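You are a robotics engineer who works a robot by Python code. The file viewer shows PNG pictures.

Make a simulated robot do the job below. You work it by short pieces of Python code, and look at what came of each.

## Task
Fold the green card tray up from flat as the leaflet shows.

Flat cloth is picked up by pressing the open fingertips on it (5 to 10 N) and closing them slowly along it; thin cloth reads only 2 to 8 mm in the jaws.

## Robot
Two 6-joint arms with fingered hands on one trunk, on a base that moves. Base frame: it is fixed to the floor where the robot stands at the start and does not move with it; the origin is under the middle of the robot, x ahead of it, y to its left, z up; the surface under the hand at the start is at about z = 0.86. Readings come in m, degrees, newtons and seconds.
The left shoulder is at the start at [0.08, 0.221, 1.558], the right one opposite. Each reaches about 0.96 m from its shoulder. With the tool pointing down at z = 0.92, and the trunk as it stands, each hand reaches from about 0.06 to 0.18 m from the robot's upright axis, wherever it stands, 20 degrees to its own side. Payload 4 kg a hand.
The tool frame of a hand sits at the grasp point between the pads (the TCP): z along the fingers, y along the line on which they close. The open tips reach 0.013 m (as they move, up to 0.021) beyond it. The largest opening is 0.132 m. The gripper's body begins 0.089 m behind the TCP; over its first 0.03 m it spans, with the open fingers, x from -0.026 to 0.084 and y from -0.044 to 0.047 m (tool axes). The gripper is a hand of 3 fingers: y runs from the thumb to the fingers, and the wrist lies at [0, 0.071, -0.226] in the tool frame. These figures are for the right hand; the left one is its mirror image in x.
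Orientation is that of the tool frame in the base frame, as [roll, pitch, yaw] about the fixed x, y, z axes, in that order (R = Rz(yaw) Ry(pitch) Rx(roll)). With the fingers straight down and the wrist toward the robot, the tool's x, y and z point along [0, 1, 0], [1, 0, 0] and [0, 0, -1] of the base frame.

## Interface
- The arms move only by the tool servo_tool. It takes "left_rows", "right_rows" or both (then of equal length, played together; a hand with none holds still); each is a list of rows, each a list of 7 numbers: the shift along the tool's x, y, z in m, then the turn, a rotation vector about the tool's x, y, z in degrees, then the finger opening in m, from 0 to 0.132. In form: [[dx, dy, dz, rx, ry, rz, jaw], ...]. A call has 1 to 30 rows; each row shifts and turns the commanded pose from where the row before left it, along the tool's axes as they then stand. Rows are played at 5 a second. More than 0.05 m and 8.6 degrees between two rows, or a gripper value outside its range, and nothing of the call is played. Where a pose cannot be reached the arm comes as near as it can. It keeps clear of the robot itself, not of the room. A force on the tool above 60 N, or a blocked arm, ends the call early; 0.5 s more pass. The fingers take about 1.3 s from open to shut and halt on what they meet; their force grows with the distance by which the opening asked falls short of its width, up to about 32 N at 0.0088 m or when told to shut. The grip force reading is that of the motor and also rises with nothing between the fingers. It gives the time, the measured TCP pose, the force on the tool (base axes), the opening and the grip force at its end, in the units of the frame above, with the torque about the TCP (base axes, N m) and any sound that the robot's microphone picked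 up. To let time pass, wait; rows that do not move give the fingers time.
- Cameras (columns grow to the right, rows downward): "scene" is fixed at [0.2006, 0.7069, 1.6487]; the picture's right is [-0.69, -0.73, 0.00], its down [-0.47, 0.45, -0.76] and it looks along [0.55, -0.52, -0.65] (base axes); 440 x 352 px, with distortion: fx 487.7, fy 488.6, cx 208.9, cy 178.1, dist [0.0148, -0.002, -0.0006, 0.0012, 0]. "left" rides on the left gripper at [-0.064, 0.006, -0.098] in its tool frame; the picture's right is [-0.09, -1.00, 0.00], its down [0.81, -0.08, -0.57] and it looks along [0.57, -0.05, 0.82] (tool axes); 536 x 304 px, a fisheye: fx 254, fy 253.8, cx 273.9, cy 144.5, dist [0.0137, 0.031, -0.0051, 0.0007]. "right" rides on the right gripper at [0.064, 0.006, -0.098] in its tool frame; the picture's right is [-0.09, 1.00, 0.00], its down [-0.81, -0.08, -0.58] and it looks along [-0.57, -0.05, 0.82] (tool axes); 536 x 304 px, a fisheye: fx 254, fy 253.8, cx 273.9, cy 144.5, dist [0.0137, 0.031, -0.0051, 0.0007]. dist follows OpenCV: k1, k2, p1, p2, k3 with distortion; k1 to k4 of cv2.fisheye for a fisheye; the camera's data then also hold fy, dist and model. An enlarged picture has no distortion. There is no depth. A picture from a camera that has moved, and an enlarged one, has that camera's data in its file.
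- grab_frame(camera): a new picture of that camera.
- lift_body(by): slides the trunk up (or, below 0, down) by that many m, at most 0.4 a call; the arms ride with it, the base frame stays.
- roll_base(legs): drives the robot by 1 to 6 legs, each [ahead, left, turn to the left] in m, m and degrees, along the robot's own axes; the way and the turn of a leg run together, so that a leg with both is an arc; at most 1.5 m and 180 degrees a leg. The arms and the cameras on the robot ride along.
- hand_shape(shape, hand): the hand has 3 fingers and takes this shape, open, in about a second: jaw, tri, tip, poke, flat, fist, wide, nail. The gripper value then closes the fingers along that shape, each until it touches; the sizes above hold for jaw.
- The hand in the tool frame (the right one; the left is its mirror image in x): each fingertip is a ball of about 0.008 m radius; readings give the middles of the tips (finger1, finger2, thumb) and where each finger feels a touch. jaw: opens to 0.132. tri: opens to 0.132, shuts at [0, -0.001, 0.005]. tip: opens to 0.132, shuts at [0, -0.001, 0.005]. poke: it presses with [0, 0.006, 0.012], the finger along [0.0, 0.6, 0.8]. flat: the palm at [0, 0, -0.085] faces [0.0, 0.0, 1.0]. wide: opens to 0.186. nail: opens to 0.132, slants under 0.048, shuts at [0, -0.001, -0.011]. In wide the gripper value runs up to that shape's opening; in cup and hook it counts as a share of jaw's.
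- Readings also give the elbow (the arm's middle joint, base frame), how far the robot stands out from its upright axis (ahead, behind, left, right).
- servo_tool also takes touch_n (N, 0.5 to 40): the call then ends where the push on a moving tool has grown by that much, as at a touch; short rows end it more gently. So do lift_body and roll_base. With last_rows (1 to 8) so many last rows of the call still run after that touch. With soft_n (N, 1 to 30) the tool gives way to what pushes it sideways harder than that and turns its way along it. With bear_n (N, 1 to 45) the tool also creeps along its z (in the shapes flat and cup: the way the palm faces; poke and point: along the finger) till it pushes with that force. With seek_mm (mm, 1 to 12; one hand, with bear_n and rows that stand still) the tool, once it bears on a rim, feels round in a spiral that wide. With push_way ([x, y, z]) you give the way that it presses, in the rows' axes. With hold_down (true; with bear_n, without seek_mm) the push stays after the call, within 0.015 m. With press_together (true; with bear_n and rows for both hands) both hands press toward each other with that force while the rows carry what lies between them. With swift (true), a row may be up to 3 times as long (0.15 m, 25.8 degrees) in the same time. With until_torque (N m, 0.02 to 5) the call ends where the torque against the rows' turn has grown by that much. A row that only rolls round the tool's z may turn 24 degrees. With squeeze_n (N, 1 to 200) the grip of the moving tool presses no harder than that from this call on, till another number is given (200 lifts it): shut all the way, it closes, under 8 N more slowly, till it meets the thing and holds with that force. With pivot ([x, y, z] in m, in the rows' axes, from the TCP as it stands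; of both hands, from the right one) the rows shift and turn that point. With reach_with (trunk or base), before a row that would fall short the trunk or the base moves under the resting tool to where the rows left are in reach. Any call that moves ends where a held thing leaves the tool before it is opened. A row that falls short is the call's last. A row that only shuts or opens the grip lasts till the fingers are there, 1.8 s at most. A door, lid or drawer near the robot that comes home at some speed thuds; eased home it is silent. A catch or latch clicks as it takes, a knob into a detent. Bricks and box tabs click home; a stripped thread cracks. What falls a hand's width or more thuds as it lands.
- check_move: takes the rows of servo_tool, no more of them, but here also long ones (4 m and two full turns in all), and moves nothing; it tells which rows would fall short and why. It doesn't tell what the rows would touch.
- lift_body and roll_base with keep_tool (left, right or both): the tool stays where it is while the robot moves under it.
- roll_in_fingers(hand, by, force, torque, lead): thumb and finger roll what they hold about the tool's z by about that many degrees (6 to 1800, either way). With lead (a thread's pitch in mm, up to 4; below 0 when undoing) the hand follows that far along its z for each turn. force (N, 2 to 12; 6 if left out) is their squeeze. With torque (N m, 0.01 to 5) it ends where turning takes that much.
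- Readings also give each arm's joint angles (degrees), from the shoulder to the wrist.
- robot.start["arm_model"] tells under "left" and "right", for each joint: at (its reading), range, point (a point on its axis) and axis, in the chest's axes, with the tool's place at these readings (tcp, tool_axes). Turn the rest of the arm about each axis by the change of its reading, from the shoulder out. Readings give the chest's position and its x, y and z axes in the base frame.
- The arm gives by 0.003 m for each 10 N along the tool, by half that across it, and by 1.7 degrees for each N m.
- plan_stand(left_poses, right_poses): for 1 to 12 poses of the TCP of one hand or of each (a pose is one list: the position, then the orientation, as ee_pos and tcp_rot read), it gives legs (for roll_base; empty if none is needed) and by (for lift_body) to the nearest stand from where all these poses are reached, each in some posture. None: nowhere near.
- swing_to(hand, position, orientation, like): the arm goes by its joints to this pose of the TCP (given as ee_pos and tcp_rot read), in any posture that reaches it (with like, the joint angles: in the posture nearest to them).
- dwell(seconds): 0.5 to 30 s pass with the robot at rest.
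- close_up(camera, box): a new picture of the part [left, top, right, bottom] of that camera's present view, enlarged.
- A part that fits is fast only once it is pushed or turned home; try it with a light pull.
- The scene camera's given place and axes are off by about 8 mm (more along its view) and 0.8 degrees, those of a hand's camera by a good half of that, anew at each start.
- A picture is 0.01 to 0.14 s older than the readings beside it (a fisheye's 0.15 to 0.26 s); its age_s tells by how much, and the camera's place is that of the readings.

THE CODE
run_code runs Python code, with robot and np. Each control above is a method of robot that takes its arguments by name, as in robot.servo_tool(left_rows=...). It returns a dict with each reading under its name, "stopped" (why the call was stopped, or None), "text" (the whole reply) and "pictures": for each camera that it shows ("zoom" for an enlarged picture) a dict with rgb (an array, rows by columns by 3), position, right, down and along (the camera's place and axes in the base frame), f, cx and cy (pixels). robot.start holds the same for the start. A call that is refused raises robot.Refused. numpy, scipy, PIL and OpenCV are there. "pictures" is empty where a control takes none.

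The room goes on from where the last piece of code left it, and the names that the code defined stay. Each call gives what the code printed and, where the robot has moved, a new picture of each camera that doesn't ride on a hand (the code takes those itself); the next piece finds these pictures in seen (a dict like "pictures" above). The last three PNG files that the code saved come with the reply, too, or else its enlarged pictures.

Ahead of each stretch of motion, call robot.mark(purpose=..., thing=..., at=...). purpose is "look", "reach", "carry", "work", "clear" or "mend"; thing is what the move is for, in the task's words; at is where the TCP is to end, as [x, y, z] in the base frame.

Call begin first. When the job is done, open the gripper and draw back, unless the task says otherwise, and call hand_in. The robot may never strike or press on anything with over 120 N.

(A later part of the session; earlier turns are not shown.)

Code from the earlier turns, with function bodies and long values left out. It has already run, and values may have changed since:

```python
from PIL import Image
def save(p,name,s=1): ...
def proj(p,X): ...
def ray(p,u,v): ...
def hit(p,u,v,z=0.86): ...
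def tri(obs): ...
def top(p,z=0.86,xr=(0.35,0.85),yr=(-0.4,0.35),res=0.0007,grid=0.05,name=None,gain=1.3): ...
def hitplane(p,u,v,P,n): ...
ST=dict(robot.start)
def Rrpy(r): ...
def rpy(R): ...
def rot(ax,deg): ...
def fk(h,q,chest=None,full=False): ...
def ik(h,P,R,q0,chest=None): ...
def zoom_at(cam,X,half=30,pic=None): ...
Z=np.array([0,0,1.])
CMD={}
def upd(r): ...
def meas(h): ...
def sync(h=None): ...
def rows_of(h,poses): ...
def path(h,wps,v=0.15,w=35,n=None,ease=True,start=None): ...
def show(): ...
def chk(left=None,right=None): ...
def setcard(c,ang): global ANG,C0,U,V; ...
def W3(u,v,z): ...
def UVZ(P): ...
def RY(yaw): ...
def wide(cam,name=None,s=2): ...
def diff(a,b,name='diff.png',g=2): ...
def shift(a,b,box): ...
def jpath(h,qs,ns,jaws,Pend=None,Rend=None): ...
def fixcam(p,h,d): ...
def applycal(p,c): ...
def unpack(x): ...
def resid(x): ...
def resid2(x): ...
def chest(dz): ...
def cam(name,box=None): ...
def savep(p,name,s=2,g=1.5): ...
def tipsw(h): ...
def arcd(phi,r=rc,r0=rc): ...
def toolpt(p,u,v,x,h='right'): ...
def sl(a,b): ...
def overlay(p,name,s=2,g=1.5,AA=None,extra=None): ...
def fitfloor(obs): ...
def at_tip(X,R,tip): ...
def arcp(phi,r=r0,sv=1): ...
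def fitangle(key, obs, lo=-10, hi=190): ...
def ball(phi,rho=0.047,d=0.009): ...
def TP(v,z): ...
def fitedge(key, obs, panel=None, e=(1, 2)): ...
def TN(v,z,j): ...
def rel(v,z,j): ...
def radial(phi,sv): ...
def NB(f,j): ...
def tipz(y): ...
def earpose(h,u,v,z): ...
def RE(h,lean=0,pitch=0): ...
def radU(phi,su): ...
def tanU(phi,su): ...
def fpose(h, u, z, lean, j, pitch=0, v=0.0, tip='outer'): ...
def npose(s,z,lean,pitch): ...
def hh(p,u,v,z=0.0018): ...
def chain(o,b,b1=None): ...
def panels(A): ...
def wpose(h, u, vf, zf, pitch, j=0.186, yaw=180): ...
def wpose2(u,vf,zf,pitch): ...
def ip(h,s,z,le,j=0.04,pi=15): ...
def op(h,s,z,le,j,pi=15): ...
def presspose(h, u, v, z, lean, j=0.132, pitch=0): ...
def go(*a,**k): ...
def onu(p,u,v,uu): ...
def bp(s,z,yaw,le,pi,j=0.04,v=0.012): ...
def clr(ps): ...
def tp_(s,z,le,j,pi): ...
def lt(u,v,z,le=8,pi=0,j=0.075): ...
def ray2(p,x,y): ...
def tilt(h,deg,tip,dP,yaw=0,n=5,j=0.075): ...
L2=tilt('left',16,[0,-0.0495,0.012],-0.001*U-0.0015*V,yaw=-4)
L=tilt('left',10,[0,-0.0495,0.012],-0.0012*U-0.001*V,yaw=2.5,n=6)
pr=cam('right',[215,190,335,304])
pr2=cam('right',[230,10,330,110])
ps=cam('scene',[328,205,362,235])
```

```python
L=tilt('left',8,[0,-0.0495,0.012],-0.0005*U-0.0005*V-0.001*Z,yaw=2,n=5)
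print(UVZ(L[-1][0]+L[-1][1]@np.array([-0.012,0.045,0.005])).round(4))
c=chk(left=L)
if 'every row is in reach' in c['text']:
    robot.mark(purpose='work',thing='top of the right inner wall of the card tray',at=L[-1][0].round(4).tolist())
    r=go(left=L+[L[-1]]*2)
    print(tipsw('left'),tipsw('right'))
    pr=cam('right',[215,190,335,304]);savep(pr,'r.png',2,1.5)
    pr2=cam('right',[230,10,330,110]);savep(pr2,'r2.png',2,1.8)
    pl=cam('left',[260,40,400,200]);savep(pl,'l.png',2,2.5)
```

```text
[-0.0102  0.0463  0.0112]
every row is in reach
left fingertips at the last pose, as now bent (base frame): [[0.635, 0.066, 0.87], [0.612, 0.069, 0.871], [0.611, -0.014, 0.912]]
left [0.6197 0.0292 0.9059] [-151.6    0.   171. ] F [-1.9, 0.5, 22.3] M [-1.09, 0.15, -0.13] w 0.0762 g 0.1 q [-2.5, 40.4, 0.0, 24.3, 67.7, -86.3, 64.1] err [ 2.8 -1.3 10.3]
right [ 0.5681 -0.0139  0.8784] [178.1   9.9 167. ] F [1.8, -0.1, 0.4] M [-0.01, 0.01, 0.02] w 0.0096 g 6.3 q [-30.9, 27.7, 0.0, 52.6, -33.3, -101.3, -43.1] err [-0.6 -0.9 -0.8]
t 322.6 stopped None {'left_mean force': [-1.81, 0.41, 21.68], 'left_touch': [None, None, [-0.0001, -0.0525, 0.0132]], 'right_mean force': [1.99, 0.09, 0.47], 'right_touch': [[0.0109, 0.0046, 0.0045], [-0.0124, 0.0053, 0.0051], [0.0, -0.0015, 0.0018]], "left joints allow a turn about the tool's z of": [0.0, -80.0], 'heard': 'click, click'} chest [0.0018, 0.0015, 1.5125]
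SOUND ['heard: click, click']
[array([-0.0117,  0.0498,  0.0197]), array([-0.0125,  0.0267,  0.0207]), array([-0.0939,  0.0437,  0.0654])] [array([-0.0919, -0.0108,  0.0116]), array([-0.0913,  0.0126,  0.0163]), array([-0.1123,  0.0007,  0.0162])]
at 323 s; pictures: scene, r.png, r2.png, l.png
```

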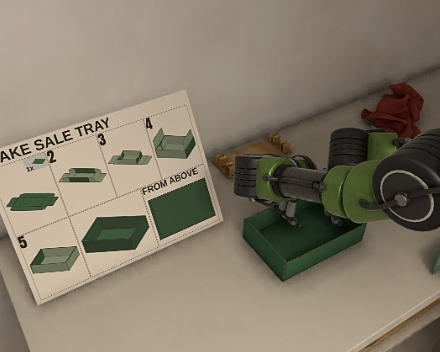

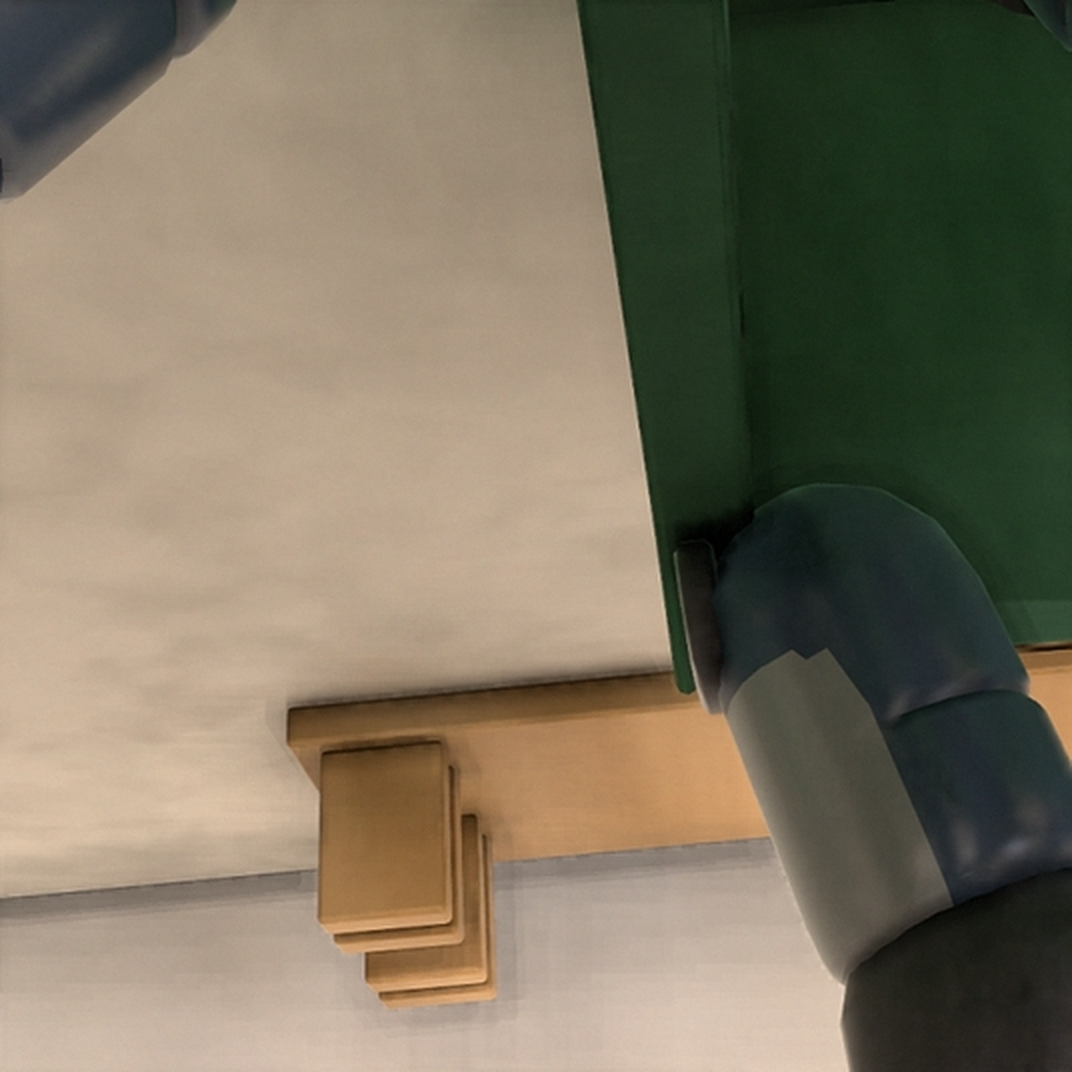

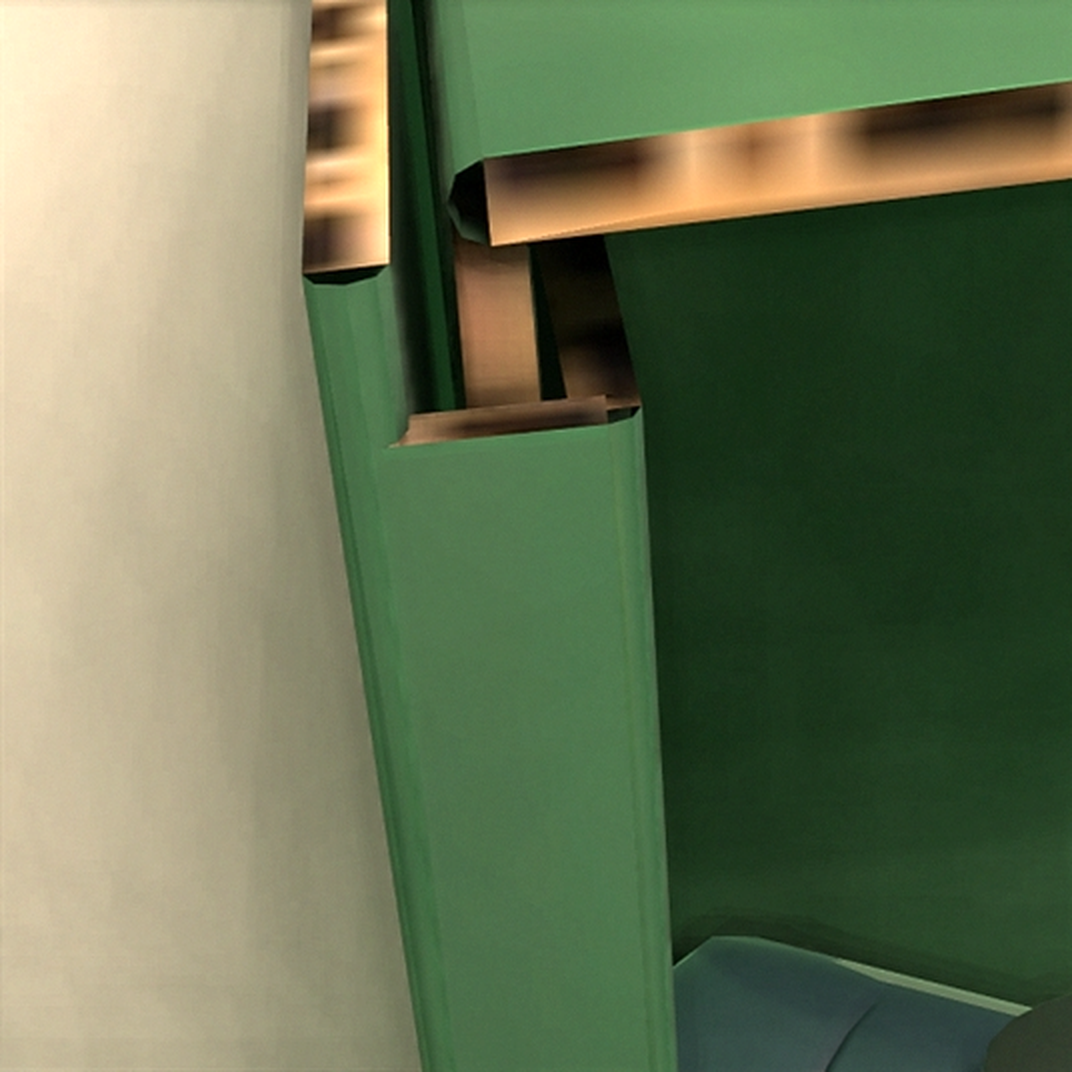

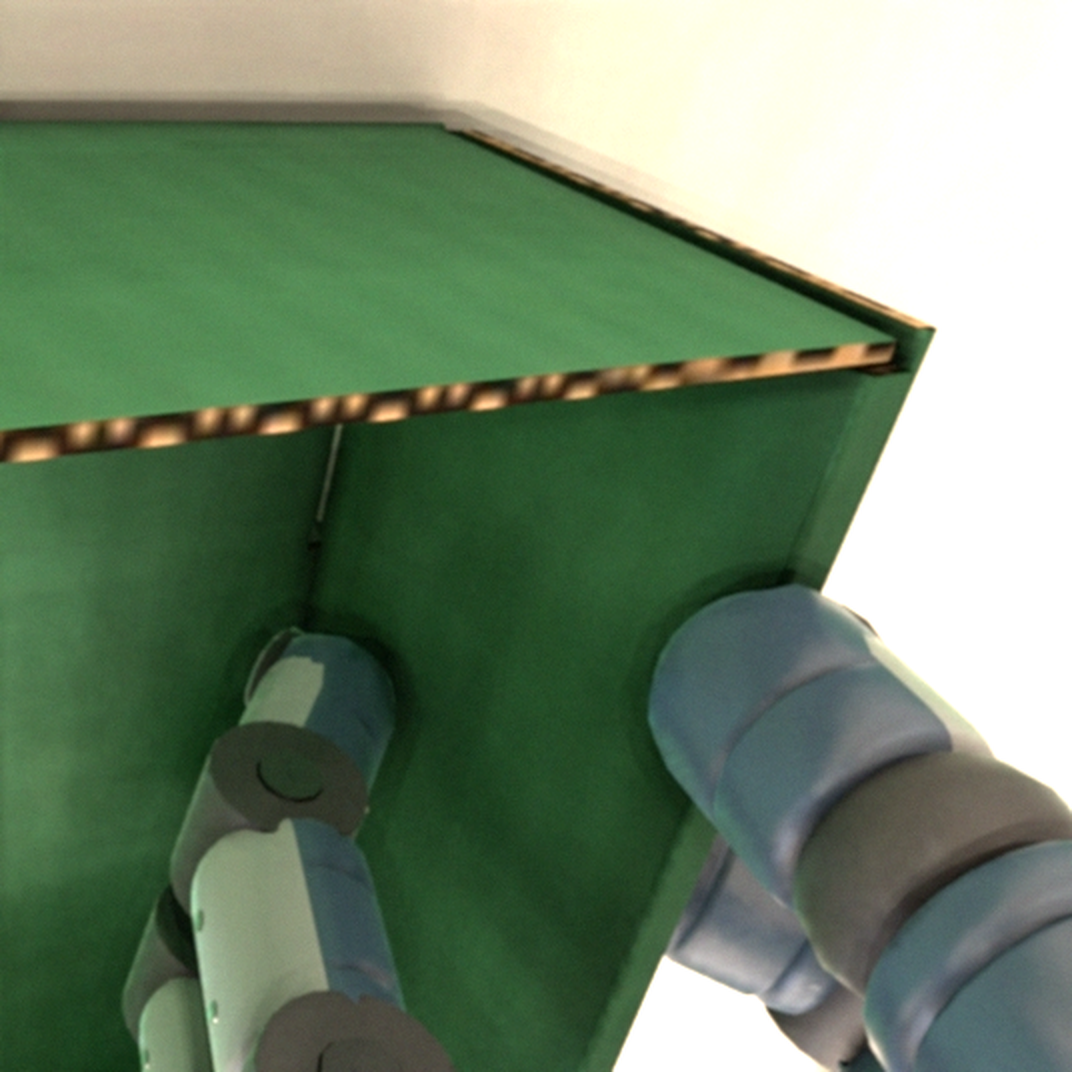

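```python
def lf(u,v,z,le=18,pi=0,j=0.10):
    R=rot(U,-pi)@rot(V,le)@RY(90)
    return (at_tip(W3(u,v,z),R,[0,j/2+0.008,0.005]),R,j)
P,R=CMD['left']
w0=(P+0.022*Z+0.001*U,R,0.075)
w1=lt(-0.070,0.042,0.086,le=12,j=0.08)
w2=lt(-0.030,0.040,0.072,le=-4,j=0.09)
w3=lf(0.099,0.038,0.079)
L=path('left',[w0,w1,w2,w3],v=0.08,w=22)
print(len(L))
for p in L:
    P_,R_,j=p
    print(UVZ(P_+R_@np.array([0,-(j/2+.009),.004])).round(3),UVZ(P_+R_@np.array([0,(j/2+.008),.005])).round(3),UVZ(P_+R_@np.array([0,.071,-.226])).round(3))
Pr,Rr=meas('right');print('right wrist',UVZ(Pr+Rr@np.array([0,.071,-.226])))
chk(left=L)
```

```text
14
[-0.092  0.041  0.059] [-0.01   0.034  0.018] [0.114 0.026 0.214]
[-0.092  0.041  0.072] [-0.01   0.034  0.03 ] [0.115 0.026 0.226]
[-0.09   0.04   0.079] [-0.006  0.035  0.041] [0.109 0.029 0.244]
[-0.085  0.041  0.084] [0.003 0.038 0.052] [0.103 0.034 0.262]
[-0.077  0.042  0.087] [0.015 0.04  0.06 ] [0.099 0.039 0.277]
[-0.069  0.042  0.086] [0.026 0.042 0.065] [0.095 0.042 0.287]
[-0.06   0.042  0.082] [0.039 0.042 0.068] [0.091 0.042 0.295]
[-0.048  0.041  0.079] [0.054 0.041 0.072] [0.088 0.041 0.301]
[-0.037  0.041  0.075] [0.068 0.041 0.075] [0.084 0.041 0.307]
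[-0.029  0.04   0.071] [0.079 0.04  0.079] [0.077 0.04  0.311]
[-0.023  0.039  0.065] [0.087 0.039 0.081] [0.067 0.039 0.312]
[-0.017  0.039  0.056] [0.094 0.039 0.081] [0.056 0.039 0.309]
[-0.014  0.038  0.048] [0.098 0.038 0.08 ] [0.046 0.038 0.305]
[-0.013  0.038  0.044] [0.099 0.038 0.079] [0.04  0.038 0.303]
right wrist [-0.04007861 -0.03956062  0.24323127]
every row is in reach
left fingertips at the last pose, as now bent (base frame): [[0.661, 0.159, 0.934], [0.637, 0.164, 0.934], [0.629, 0.075, 0.907]]
at 323 s; pictures: scene
```

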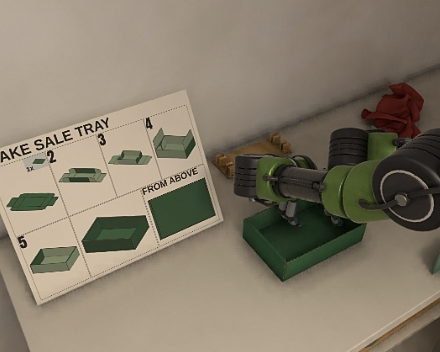

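```python
robot.mark(purpose='reach',thing='top of the left inner wall of the card tray',at=L[-1][0].round(4).tolist())
r=go(left=L,right=[(CMD['right'][0],CMD['right'][1],0.0)]*len(L),squeeze_n=12)
print(tipsw('left'),tipsw('right'))
pr2=cam('right',[230,10,330,110]);savep(pr2,'r2.png',2,1.8)
pl=cam('left',[110,40,290,220]);savep(pl,'l.png',2,2.2)
ps=cam('scene',[232,178,312,258]);savep(ps,'s.png',2,2.0)
```

```text
left [0.6386 0.119  0.9257] [1.623e+02 1.000e-01 1.671e+02] F [0.6, -0.5, -0.6] M [-0.04, 0.01, -0.02] w 0.1017 g 0.0 q [-10.5, 30.7, 0.0, 58.1, 22.2, -89.6, 87.3] err [ 0.2 -0.3 -0.1]
right [ 0.5687 -0.0139  0.8782] [178.    9.9 166.9] F [0.0, 0.2, 0.6] M [0.02, 0.02, 0.05] w 0.0079 g 11.5 q [-30.9, 27.5, 0.0, 53.2, -33.3, -101.5, -43.2] err [-0.  -0.9 -1. ]
t 325.8 stopped None {'right_touch': [[0.0124, 0.005, 0.0048], [-0.0121, 0.0049, 0.0039], [0.0003, -0.001, 0.0018]], "left joints allow a turn about the tool's z of": [50.0, -30.0], "right joints allow a turn about the tool's z of": [220.0, -120.0]} chest [0.0034, 0.0011, 1.513]
[array([0.0993, 0.0501, 0.0769]), array([0.0987, 0.0267, 0.0771]), array([-0.0124,  0.0385,  0.0426])] [array([-0.0918, -0.0113,  0.0111]), array([-0.092 ,  0.0127,  0.0157]), array([-0.1113,  0.0016,  0.0162])]
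at 326 s; pictures: scene, r2.png, l.png, s.png
```

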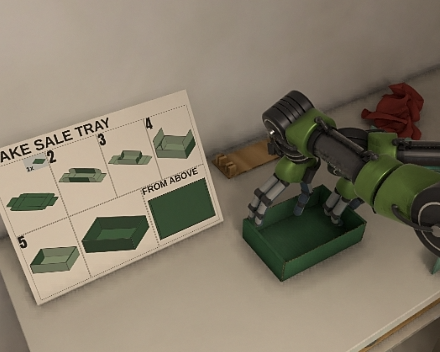

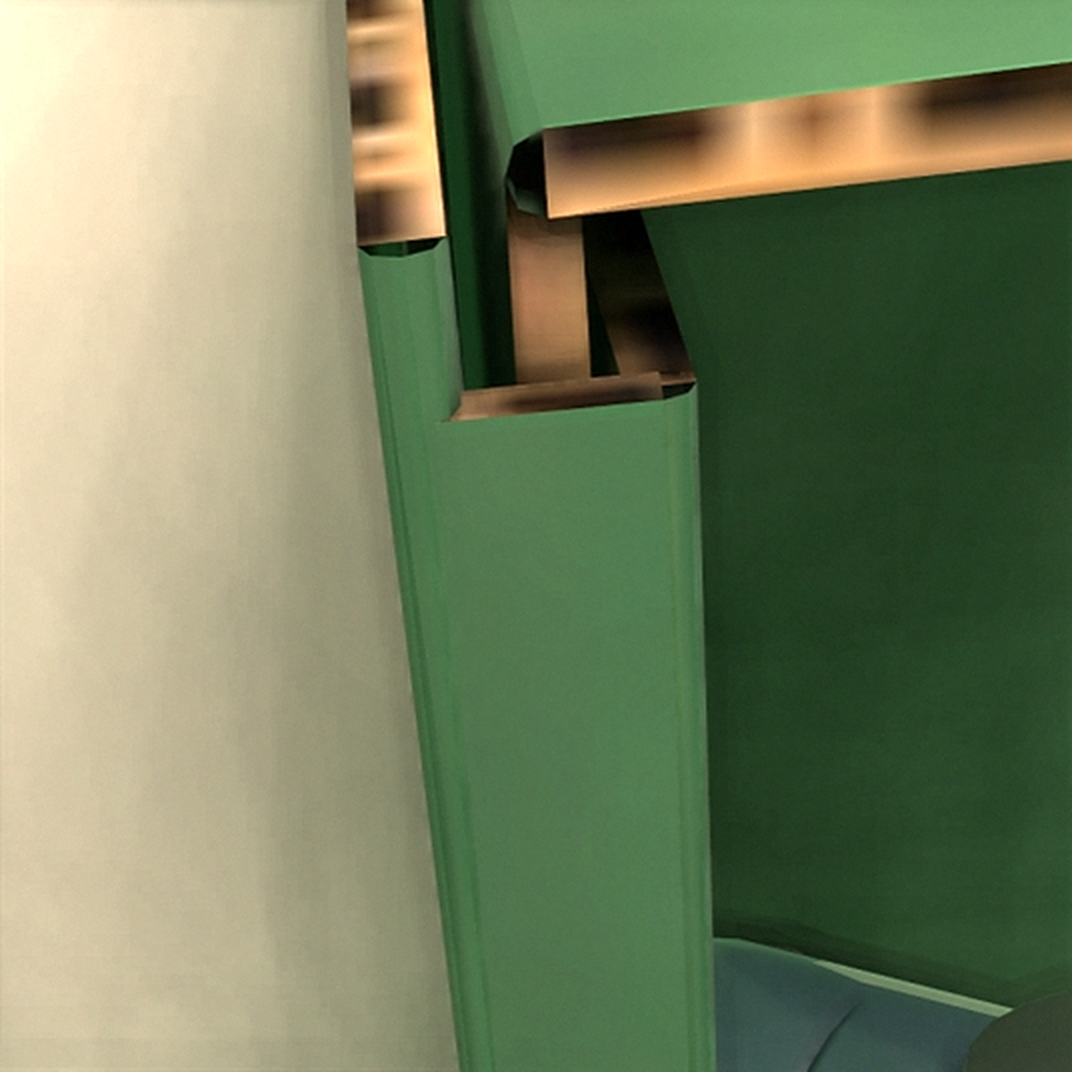

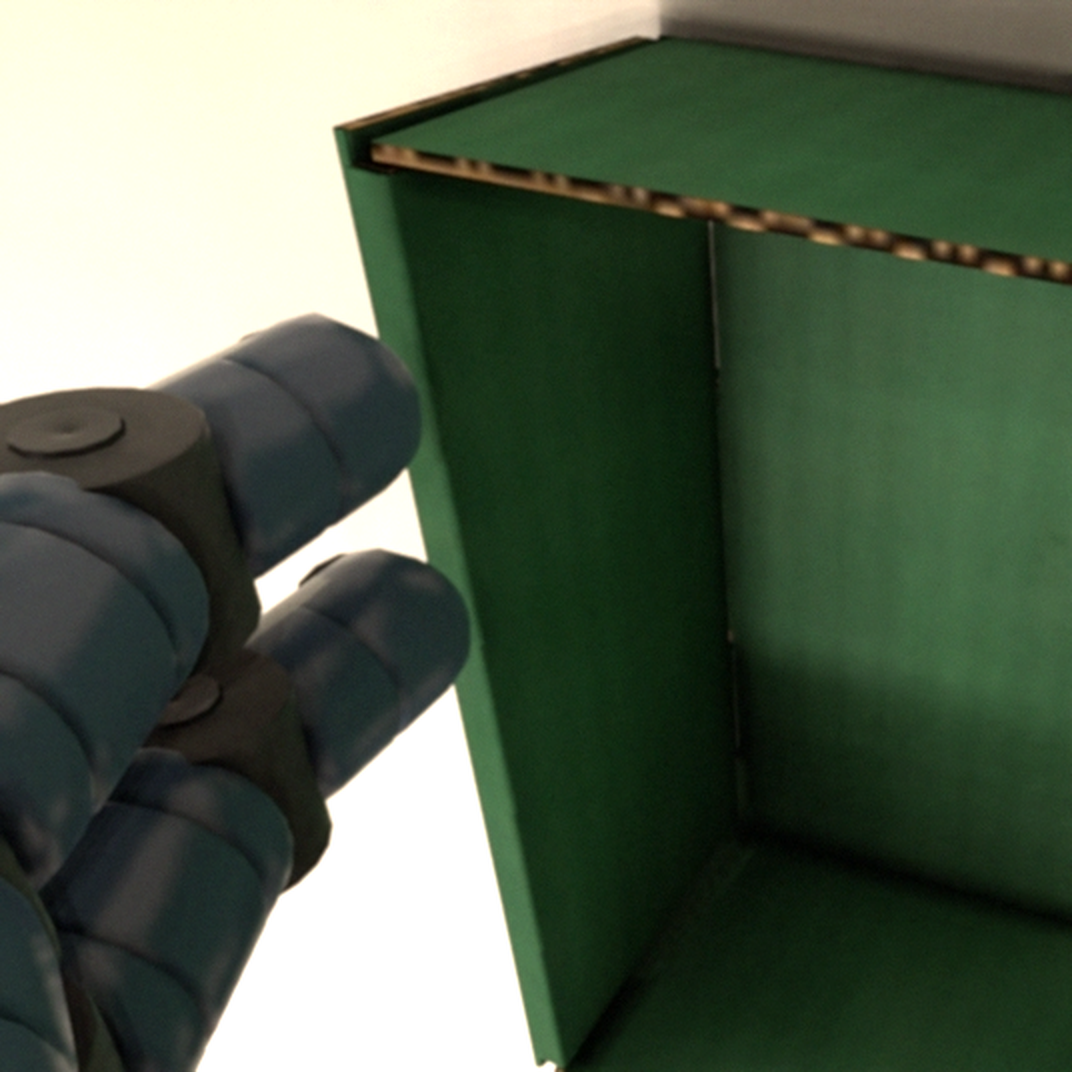

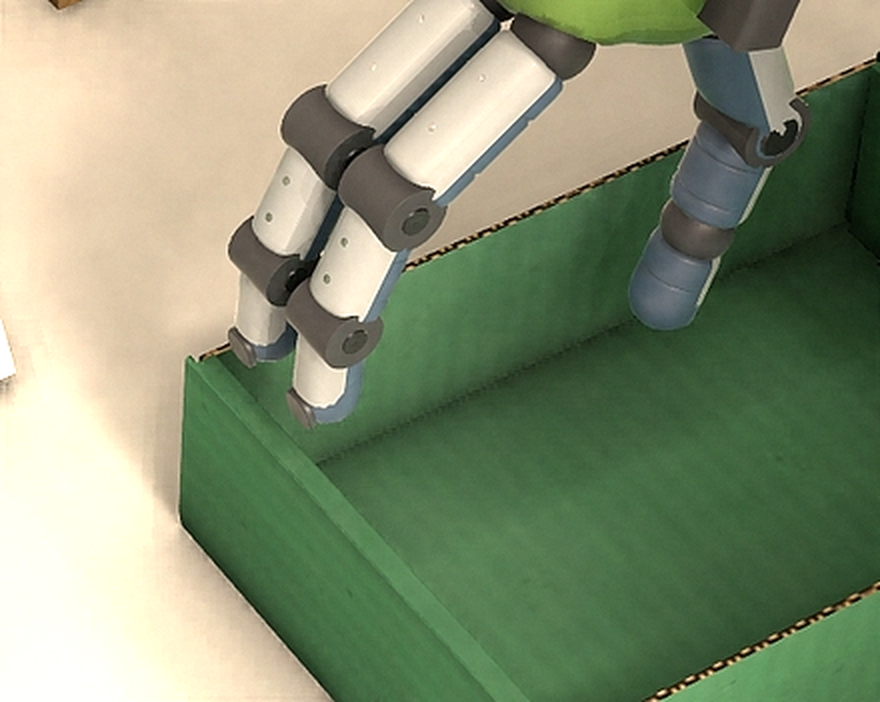

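```python
def proj2(p,X):
    d=np.array(X)-np.array(p['position']);z=d@np.array(p['along'])
    return np.round([((p['cx']+p['f']*(d@np.array(p['right']))/z)+.5)*2-.5,((p['cy']+p['f']*(d@np.array(p['down']))/z)+.5)*2-.5]),round(0.008/z*p['f']*2)
Pm,Rm=meas('left')
for t in ST['left_fingertips']:
    X=Pm+Rm@np.array(t);print('left cam',proj2(pl,X),'scene',proj2(ps,X))
print('cam',UVZ(np.array(pl['position'])))
for z in (0.0585,0.060):
    print(z,'outer',[hh(pl,x,y,z) for x,y in ((347,175),(378,335),(427,560),(535,1058))])
    print(z,'inner',[hh(pl,x,y,z) for x,y in ((393,180),(422,350),(475,600),(565,1060))])
    print(z,'scene outer',[hh(ps,x,y,z) for x,y in ((187,358),(330,522),(492,700))],'inner',[hh(ps,x,y,z) for x,y in ((218,368),(345,498),(530,700))])
from PIL import ImageDraw
im=Image.open('l.png');d=ImageDraw.Draw(im)
for t in ST['left_fingertips'][:2]:
    (x,y),rr=proj2(pl,Pm+Rm@np.array(t));d.ellipse([x-rr,y-rr,x+rr,y+rr],outline='red')
im.save('l.png')
im=Image.open('s.png');d=ImageDraw.Draw(im)
for t in ST['left_fingertips']:
    (x,y),rr=proj2(ps,Pm+Rm@np.array(t));d.ellipse([x-rr,y-rr,x+rr,y+rr],outline='red')
im.save('s.png')
```

```text
left cam (array([331., 413.]), 93) scene (array([270., 336.]), 34)
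left cam (array([387., 634.]), 83) scene (array([329., 398.]), 35)
left cam (array([1603.,  630.]), 84) scene (array([668., 301.]), 33)
cam [0.01974061 0.10274    0.1547707 ]
0.0585 outer [array([0.1097, 0.0639, 0.0585]), array([0.1099, 0.0481, 0.0585]), array([0.1094, 0.0214, 0.0585]), array([ 0.108 , -0.0699,  0.0585])]
0.0585 inner [array([0.1046, 0.0643, 0.0585]), array([0.1048, 0.0476, 0.0585]), array([0.1038, 0.0176, 0.0585]), array([ 0.1025, -0.0675,  0.0585])]
0.0585 scene outer [array([0.1095, 0.0686, 0.0585]), array([0.1095, 0.0082, 0.0585]), array([ 0.1083, -0.0529,  0.0585])] inner [array([0.1049, 0.0621, 0.0585]), array([0.1024, 0.0127, 0.0585]), array([ 0.1011, -0.0571,  0.0585])]
0.06 outer [array([0.1083, 0.0645, 0.06  ]), array([0.1085, 0.049 , 0.06  ]), array([0.108 , 0.0227, 0.06  ]), array([ 0.1067, -0.0672,  0.06  ])]
0.06 inner [array([0.1033, 0.0649, 0.06  ]), array([0.1035, 0.0485, 0.06  ]), array([0.1025, 0.0189, 0.06  ]), array([ 0.1012, -0.0648,  0.06  ])]
0.06 scene outer [array([0.1103, 0.0674, 0.06  ]), array([0.1104, 0.0072, 0.06  ]), array([ 0.1091, -0.0539,  0.06  ])] inner [array([0.1058, 0.061 , 0.06  ]), array([0.1032, 0.0116, 0.06  ]), array([ 0.1019, -0.058 ,  0.06  ])]
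at 326 s; pictures: l.png, s.png
```

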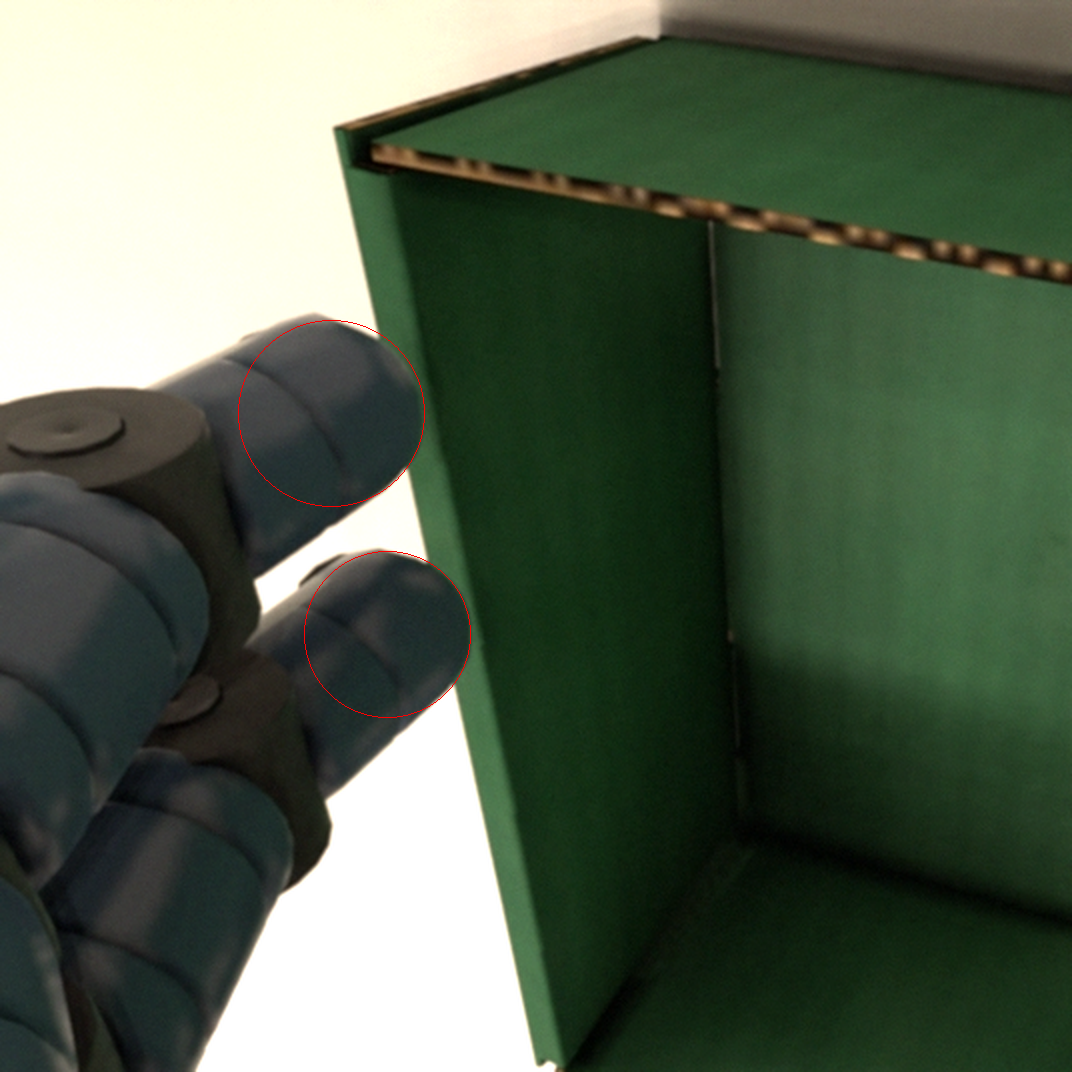

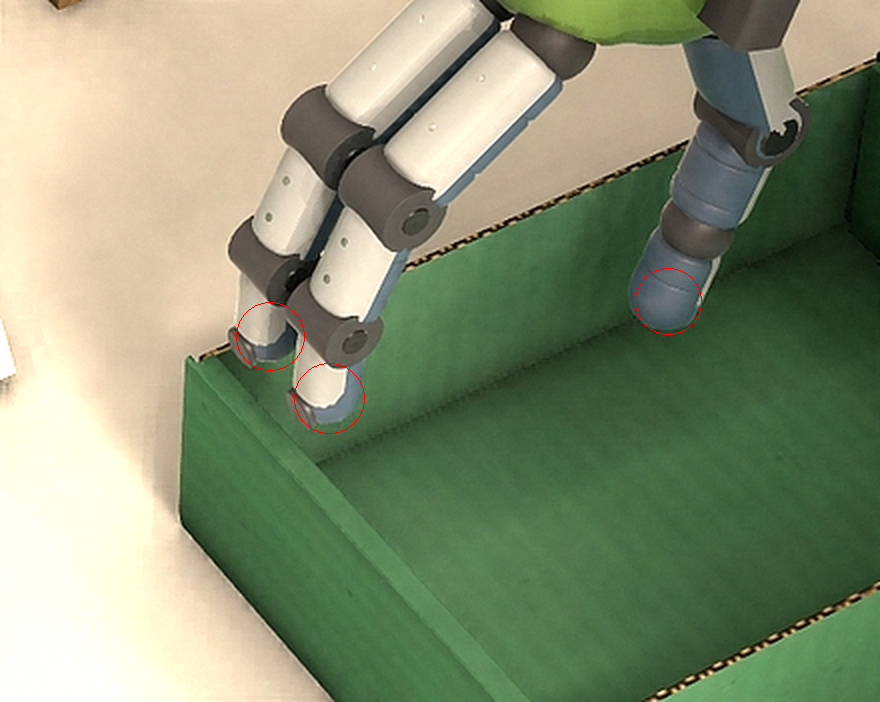

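```python
def onv(p,x,y,v):
    o,d=ray2(p,x,y);t=(v-UVZ(o)[1])/(d@V);return UVZ(o+t*d).round(4)
for dv in (0.009,0.0105,0.012):
    a=onv(pl,68,430,0.0501+dv);b=onv(ps,355,343,0.0267-dv)
    print(dv,a,np.degrees(np.arctan2(0.0993-a[0],a[2]-0.0769)).round(1),b,np.degrees(np.arctan2(0.0987+0.001-b[0],b[2]-0.0775)).round(1))
ps2=cam('scene',[250,205,274,225]);savep(ps2,'s.png',2,2.0)
pr=cam('right',[380,180,536,304]);savep(pr,'r.png',2,1.8)
```

```text
0.009 [0.0983 0.0591 0.1   ] 2.5 [0.0996 0.0177 0.1032] 0.2
0.0105 [0.0956 0.0606 0.1019] 8.4 [0.1008 0.0162 0.1052] -2.3
0.012 [0.0929 0.0621 0.1038] 13.4 [0.102  0.0147 0.1071] -4.4
at 326 s; pictures: s.png, r.png
```

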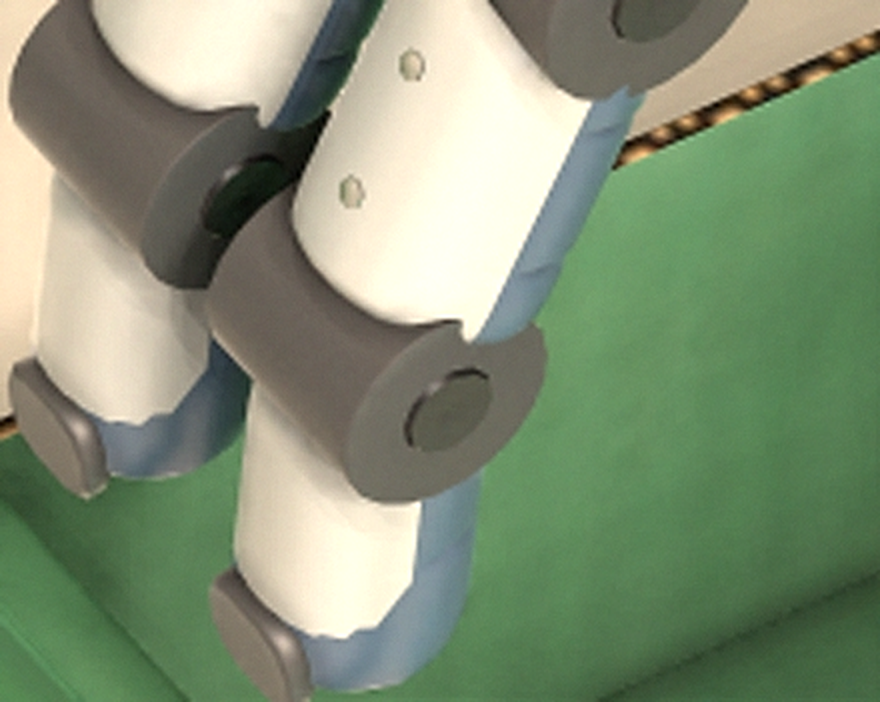

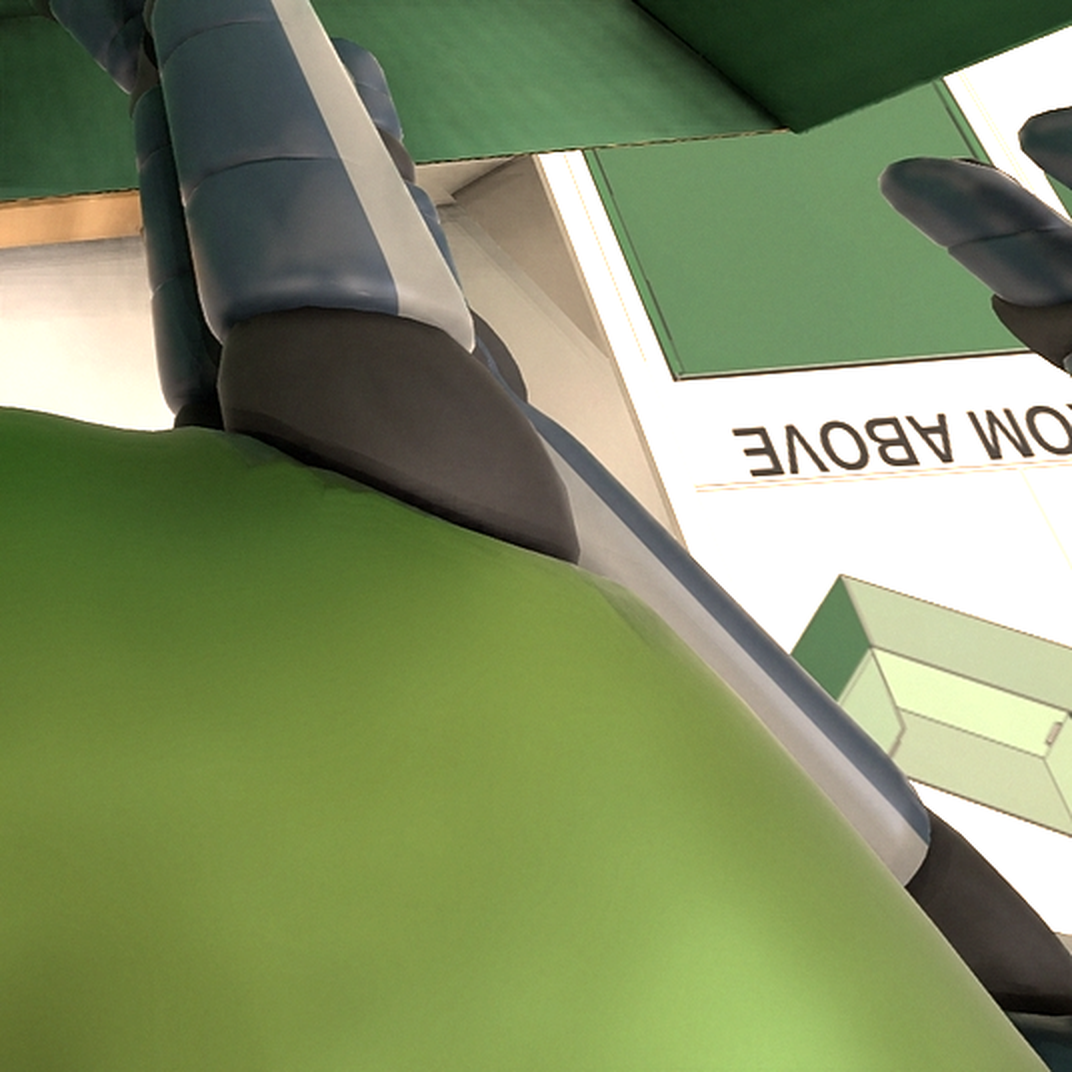

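```python
tg=lf(0.1005,0.040,0.0725,le=16,j=0.132)
P0,R0=CMD['left']
L=[lf(0.099+(0.1005-0.099)*s,0.038+0.002*s,0.079+(0.0725-0.079)*s**2,le=18-2*s,j=0.10+0.032*s) for s in (0.2,0.45,0.7,0.9,1.0)]
chk(left=L)
robot.mark(purpose='reach',thing='top of the left inner wall of the card tray',at=tg[0].round(4).tolist())
r=go(left=L+[L[-1]])
print(tipsw('left'),ST['left_fingertips'])
pl=cam('left',[90,40,270,220]);savep(pl,'l.png',2,2.2)
ps=cam('scene',[240,192,280,228]);savep(ps,'s.png',2,2.0)
```

```text
every row is in reach
left fingertips at the last pose, as now bent (base frame): [[0.662, 0.157, 0.926], [0.639, 0.162, 0.926], [0.625, 0.05, 0.895]]
left [0.638  0.1032 0.9168] [163.6   0.2 167. ] F [0.1, -0.5, 0.1] M [0.0, 0.04, 0.01] w 0.132 g 0.0 q [-11.6, 31.4, 0.0, 55.3, 23.6, -87.4, 87.3] err [ 0.9 -1.7 -0.1]
right [ 0.5687 -0.0139  0.8782] [178.    9.9 166.9] F [-0.2, 0.6, 2.4] M [0.08, 0.02, 0.05] w 0.0079 g 12.7 q [-30.9, 27.5, 0.0, 53.2, -33.3, -101.5, -43.2] err [-0.  -0.9 -1. ]
t 327.3 stopped None {'right_touch': [[0.0124, 0.0056, 0.0059], [-0.0115, 0.0059, 0.0041], [0.0002, -0.0013, 0.0013]], "left joints allow a turn about the tool's z of": [50.0, -20.0]} chest [0.0033, 0.0013, 1.513]
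[array([0.0982, 0.0527, 0.0725]), array([0.099 , 0.0291, 0.0731]), array([-0.0437,  0.0416,  0.0314])] [[-0.0117, 0.0732, 0.0052], [0.0119, 0.0742, 0.0048], [-0.0001, -0.0745, 0.0046]]
at 327 s; pictures: scene, l.png, s.png
```

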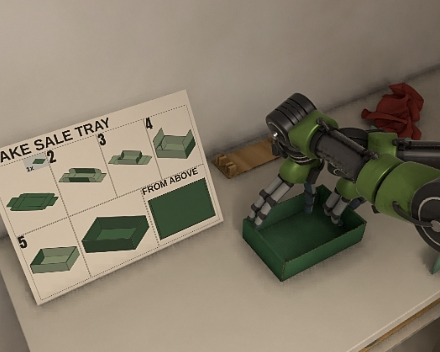

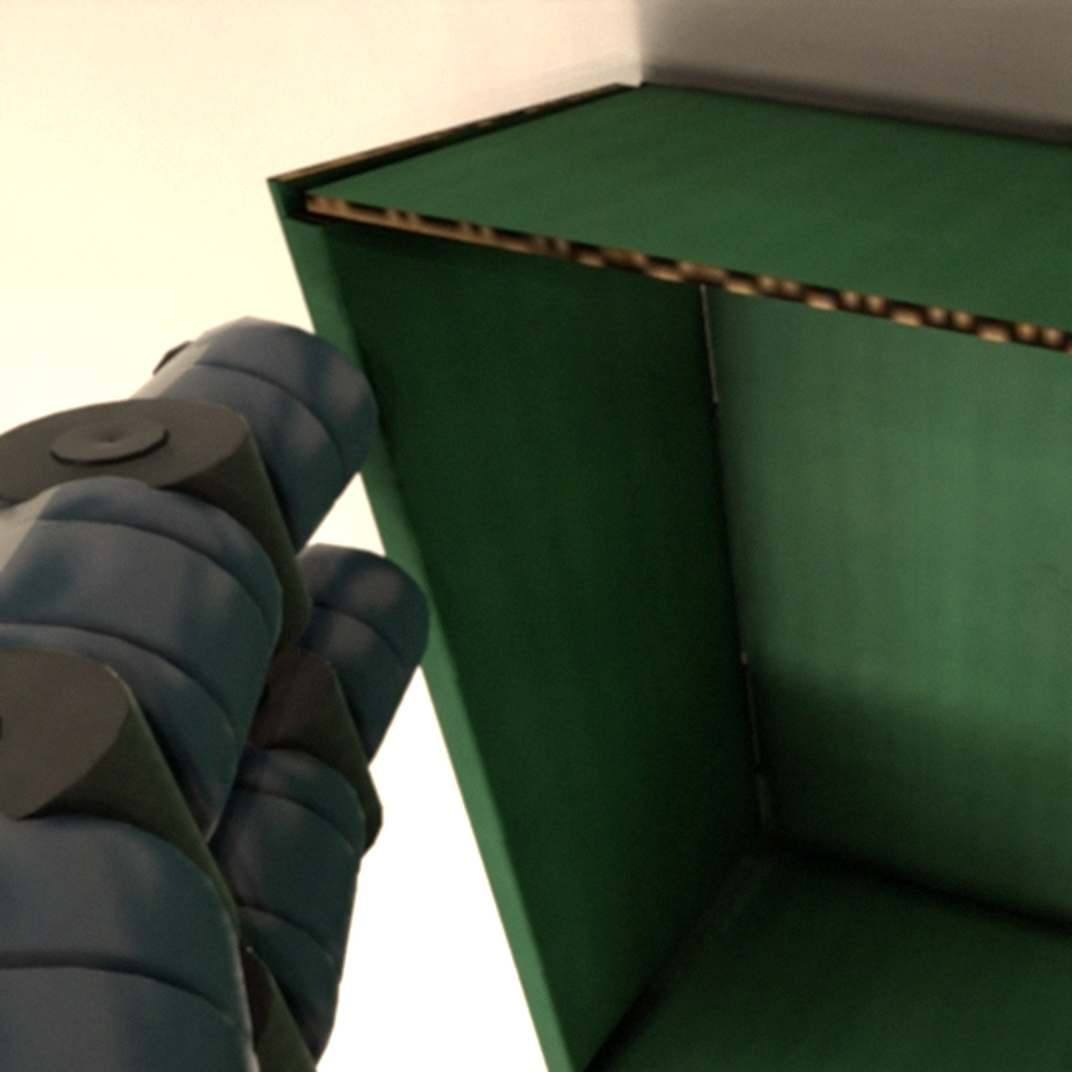

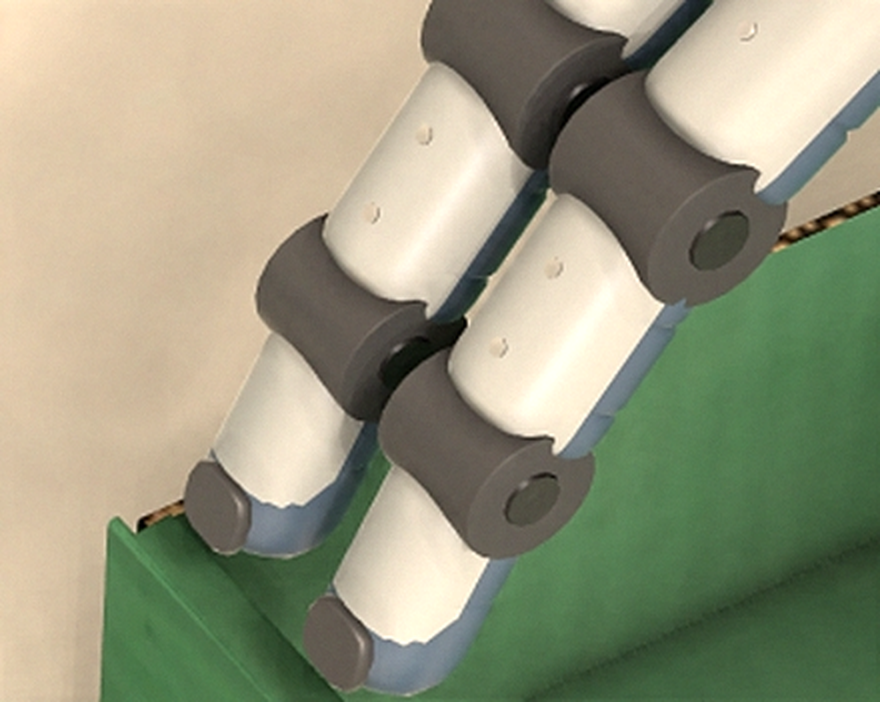

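```python
z=0.059
print('outer',[hh(pl,x,y,z) for x,y in ((285,230),(362,475),(420,668),(548,1070))])
print('inner',[hh(pl,x,y,z) for x,y in ((325,230),(430,600),(572,1070))])
P,R=CMD['left']
P1=P+0.0028*U-0.0045*Z-0.001*V
robot.mark(purpose='reach',thing='top of the left inner wall of the card tray',at=P1.round(4).tolist())
r=go(left=[(P+0.002*U-0.001*Z,R,0.132),(P+0.0028*U-0.003*Z,R,0.132),(P1,R,0.132),(P1,R,0.132)])
print(tipsw('left'),ST['left_fingertips'])
pl=cam('left',[90,40,270,220]);savep(pl,'l.png',2,2.2)
ps=cam('scene',[240,196,280,232]);savep(ps,'s.png',2,2.0)
```

```text
outer [array([0.107 , 0.0632, 0.059 ]), array([0.1067, 0.0373, 0.059 ]), array([0.1068, 0.0113, 0.059 ]), array([ 0.1057, -0.0692,  0.059 ])]
inner [array([0.1023, 0.064 , 0.059 ]), array([0.1024, 0.0224, 0.059 ]), array([ 0.1008, -0.0667,  0.059 ])]
left [0.6384 0.1072 0.9106] [1.636e+02 1.000e-01 1.669e+02] F [0.2, 0.1, 0.6] M [0.03, 0.0, -0.02] w 0.132 g 0.1 q [-11.2, 31.3, 0.0, 54.7, 23.6, -86.8, 86.7] err [ 1.6 -0.7 -1.8]
right [ 0.5686 -0.0139  0.8782] [178.    9.9 166.9] F [0.6, 1.1, 1.6] M [0.04, 0.01, 0.05] w 0.0079 g 11.1 q [-30.9, 27.5, 0.0, 53.2, -33.3, -101.5, -43.2] err [-0.1 -0.9 -1. ]
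t 328.2 stopped None {'right_touch': [[0.0121, 0.005, 0.0059], [-0.0123, 0.0057, 0.0041], [-0.0007, -0.0008, 0.0019]], "left joints allow a turn about the tool's z of": [40.0, -20.0]} chest [0.0033, 0.0012, 1.513]
[array([0.1022, 0.0524, 0.0663]), array([0.103 , 0.0288, 0.0669]), array([-0.0397,  0.041 ,  0.0252])] [[-0.0117, 0.0732, 0.0052], [0.0119, 0.0742, 0.0048], [-0.0001, -0.0745, 0.0046]]
at 328 s; pictures: scene, l.png, s.png
```

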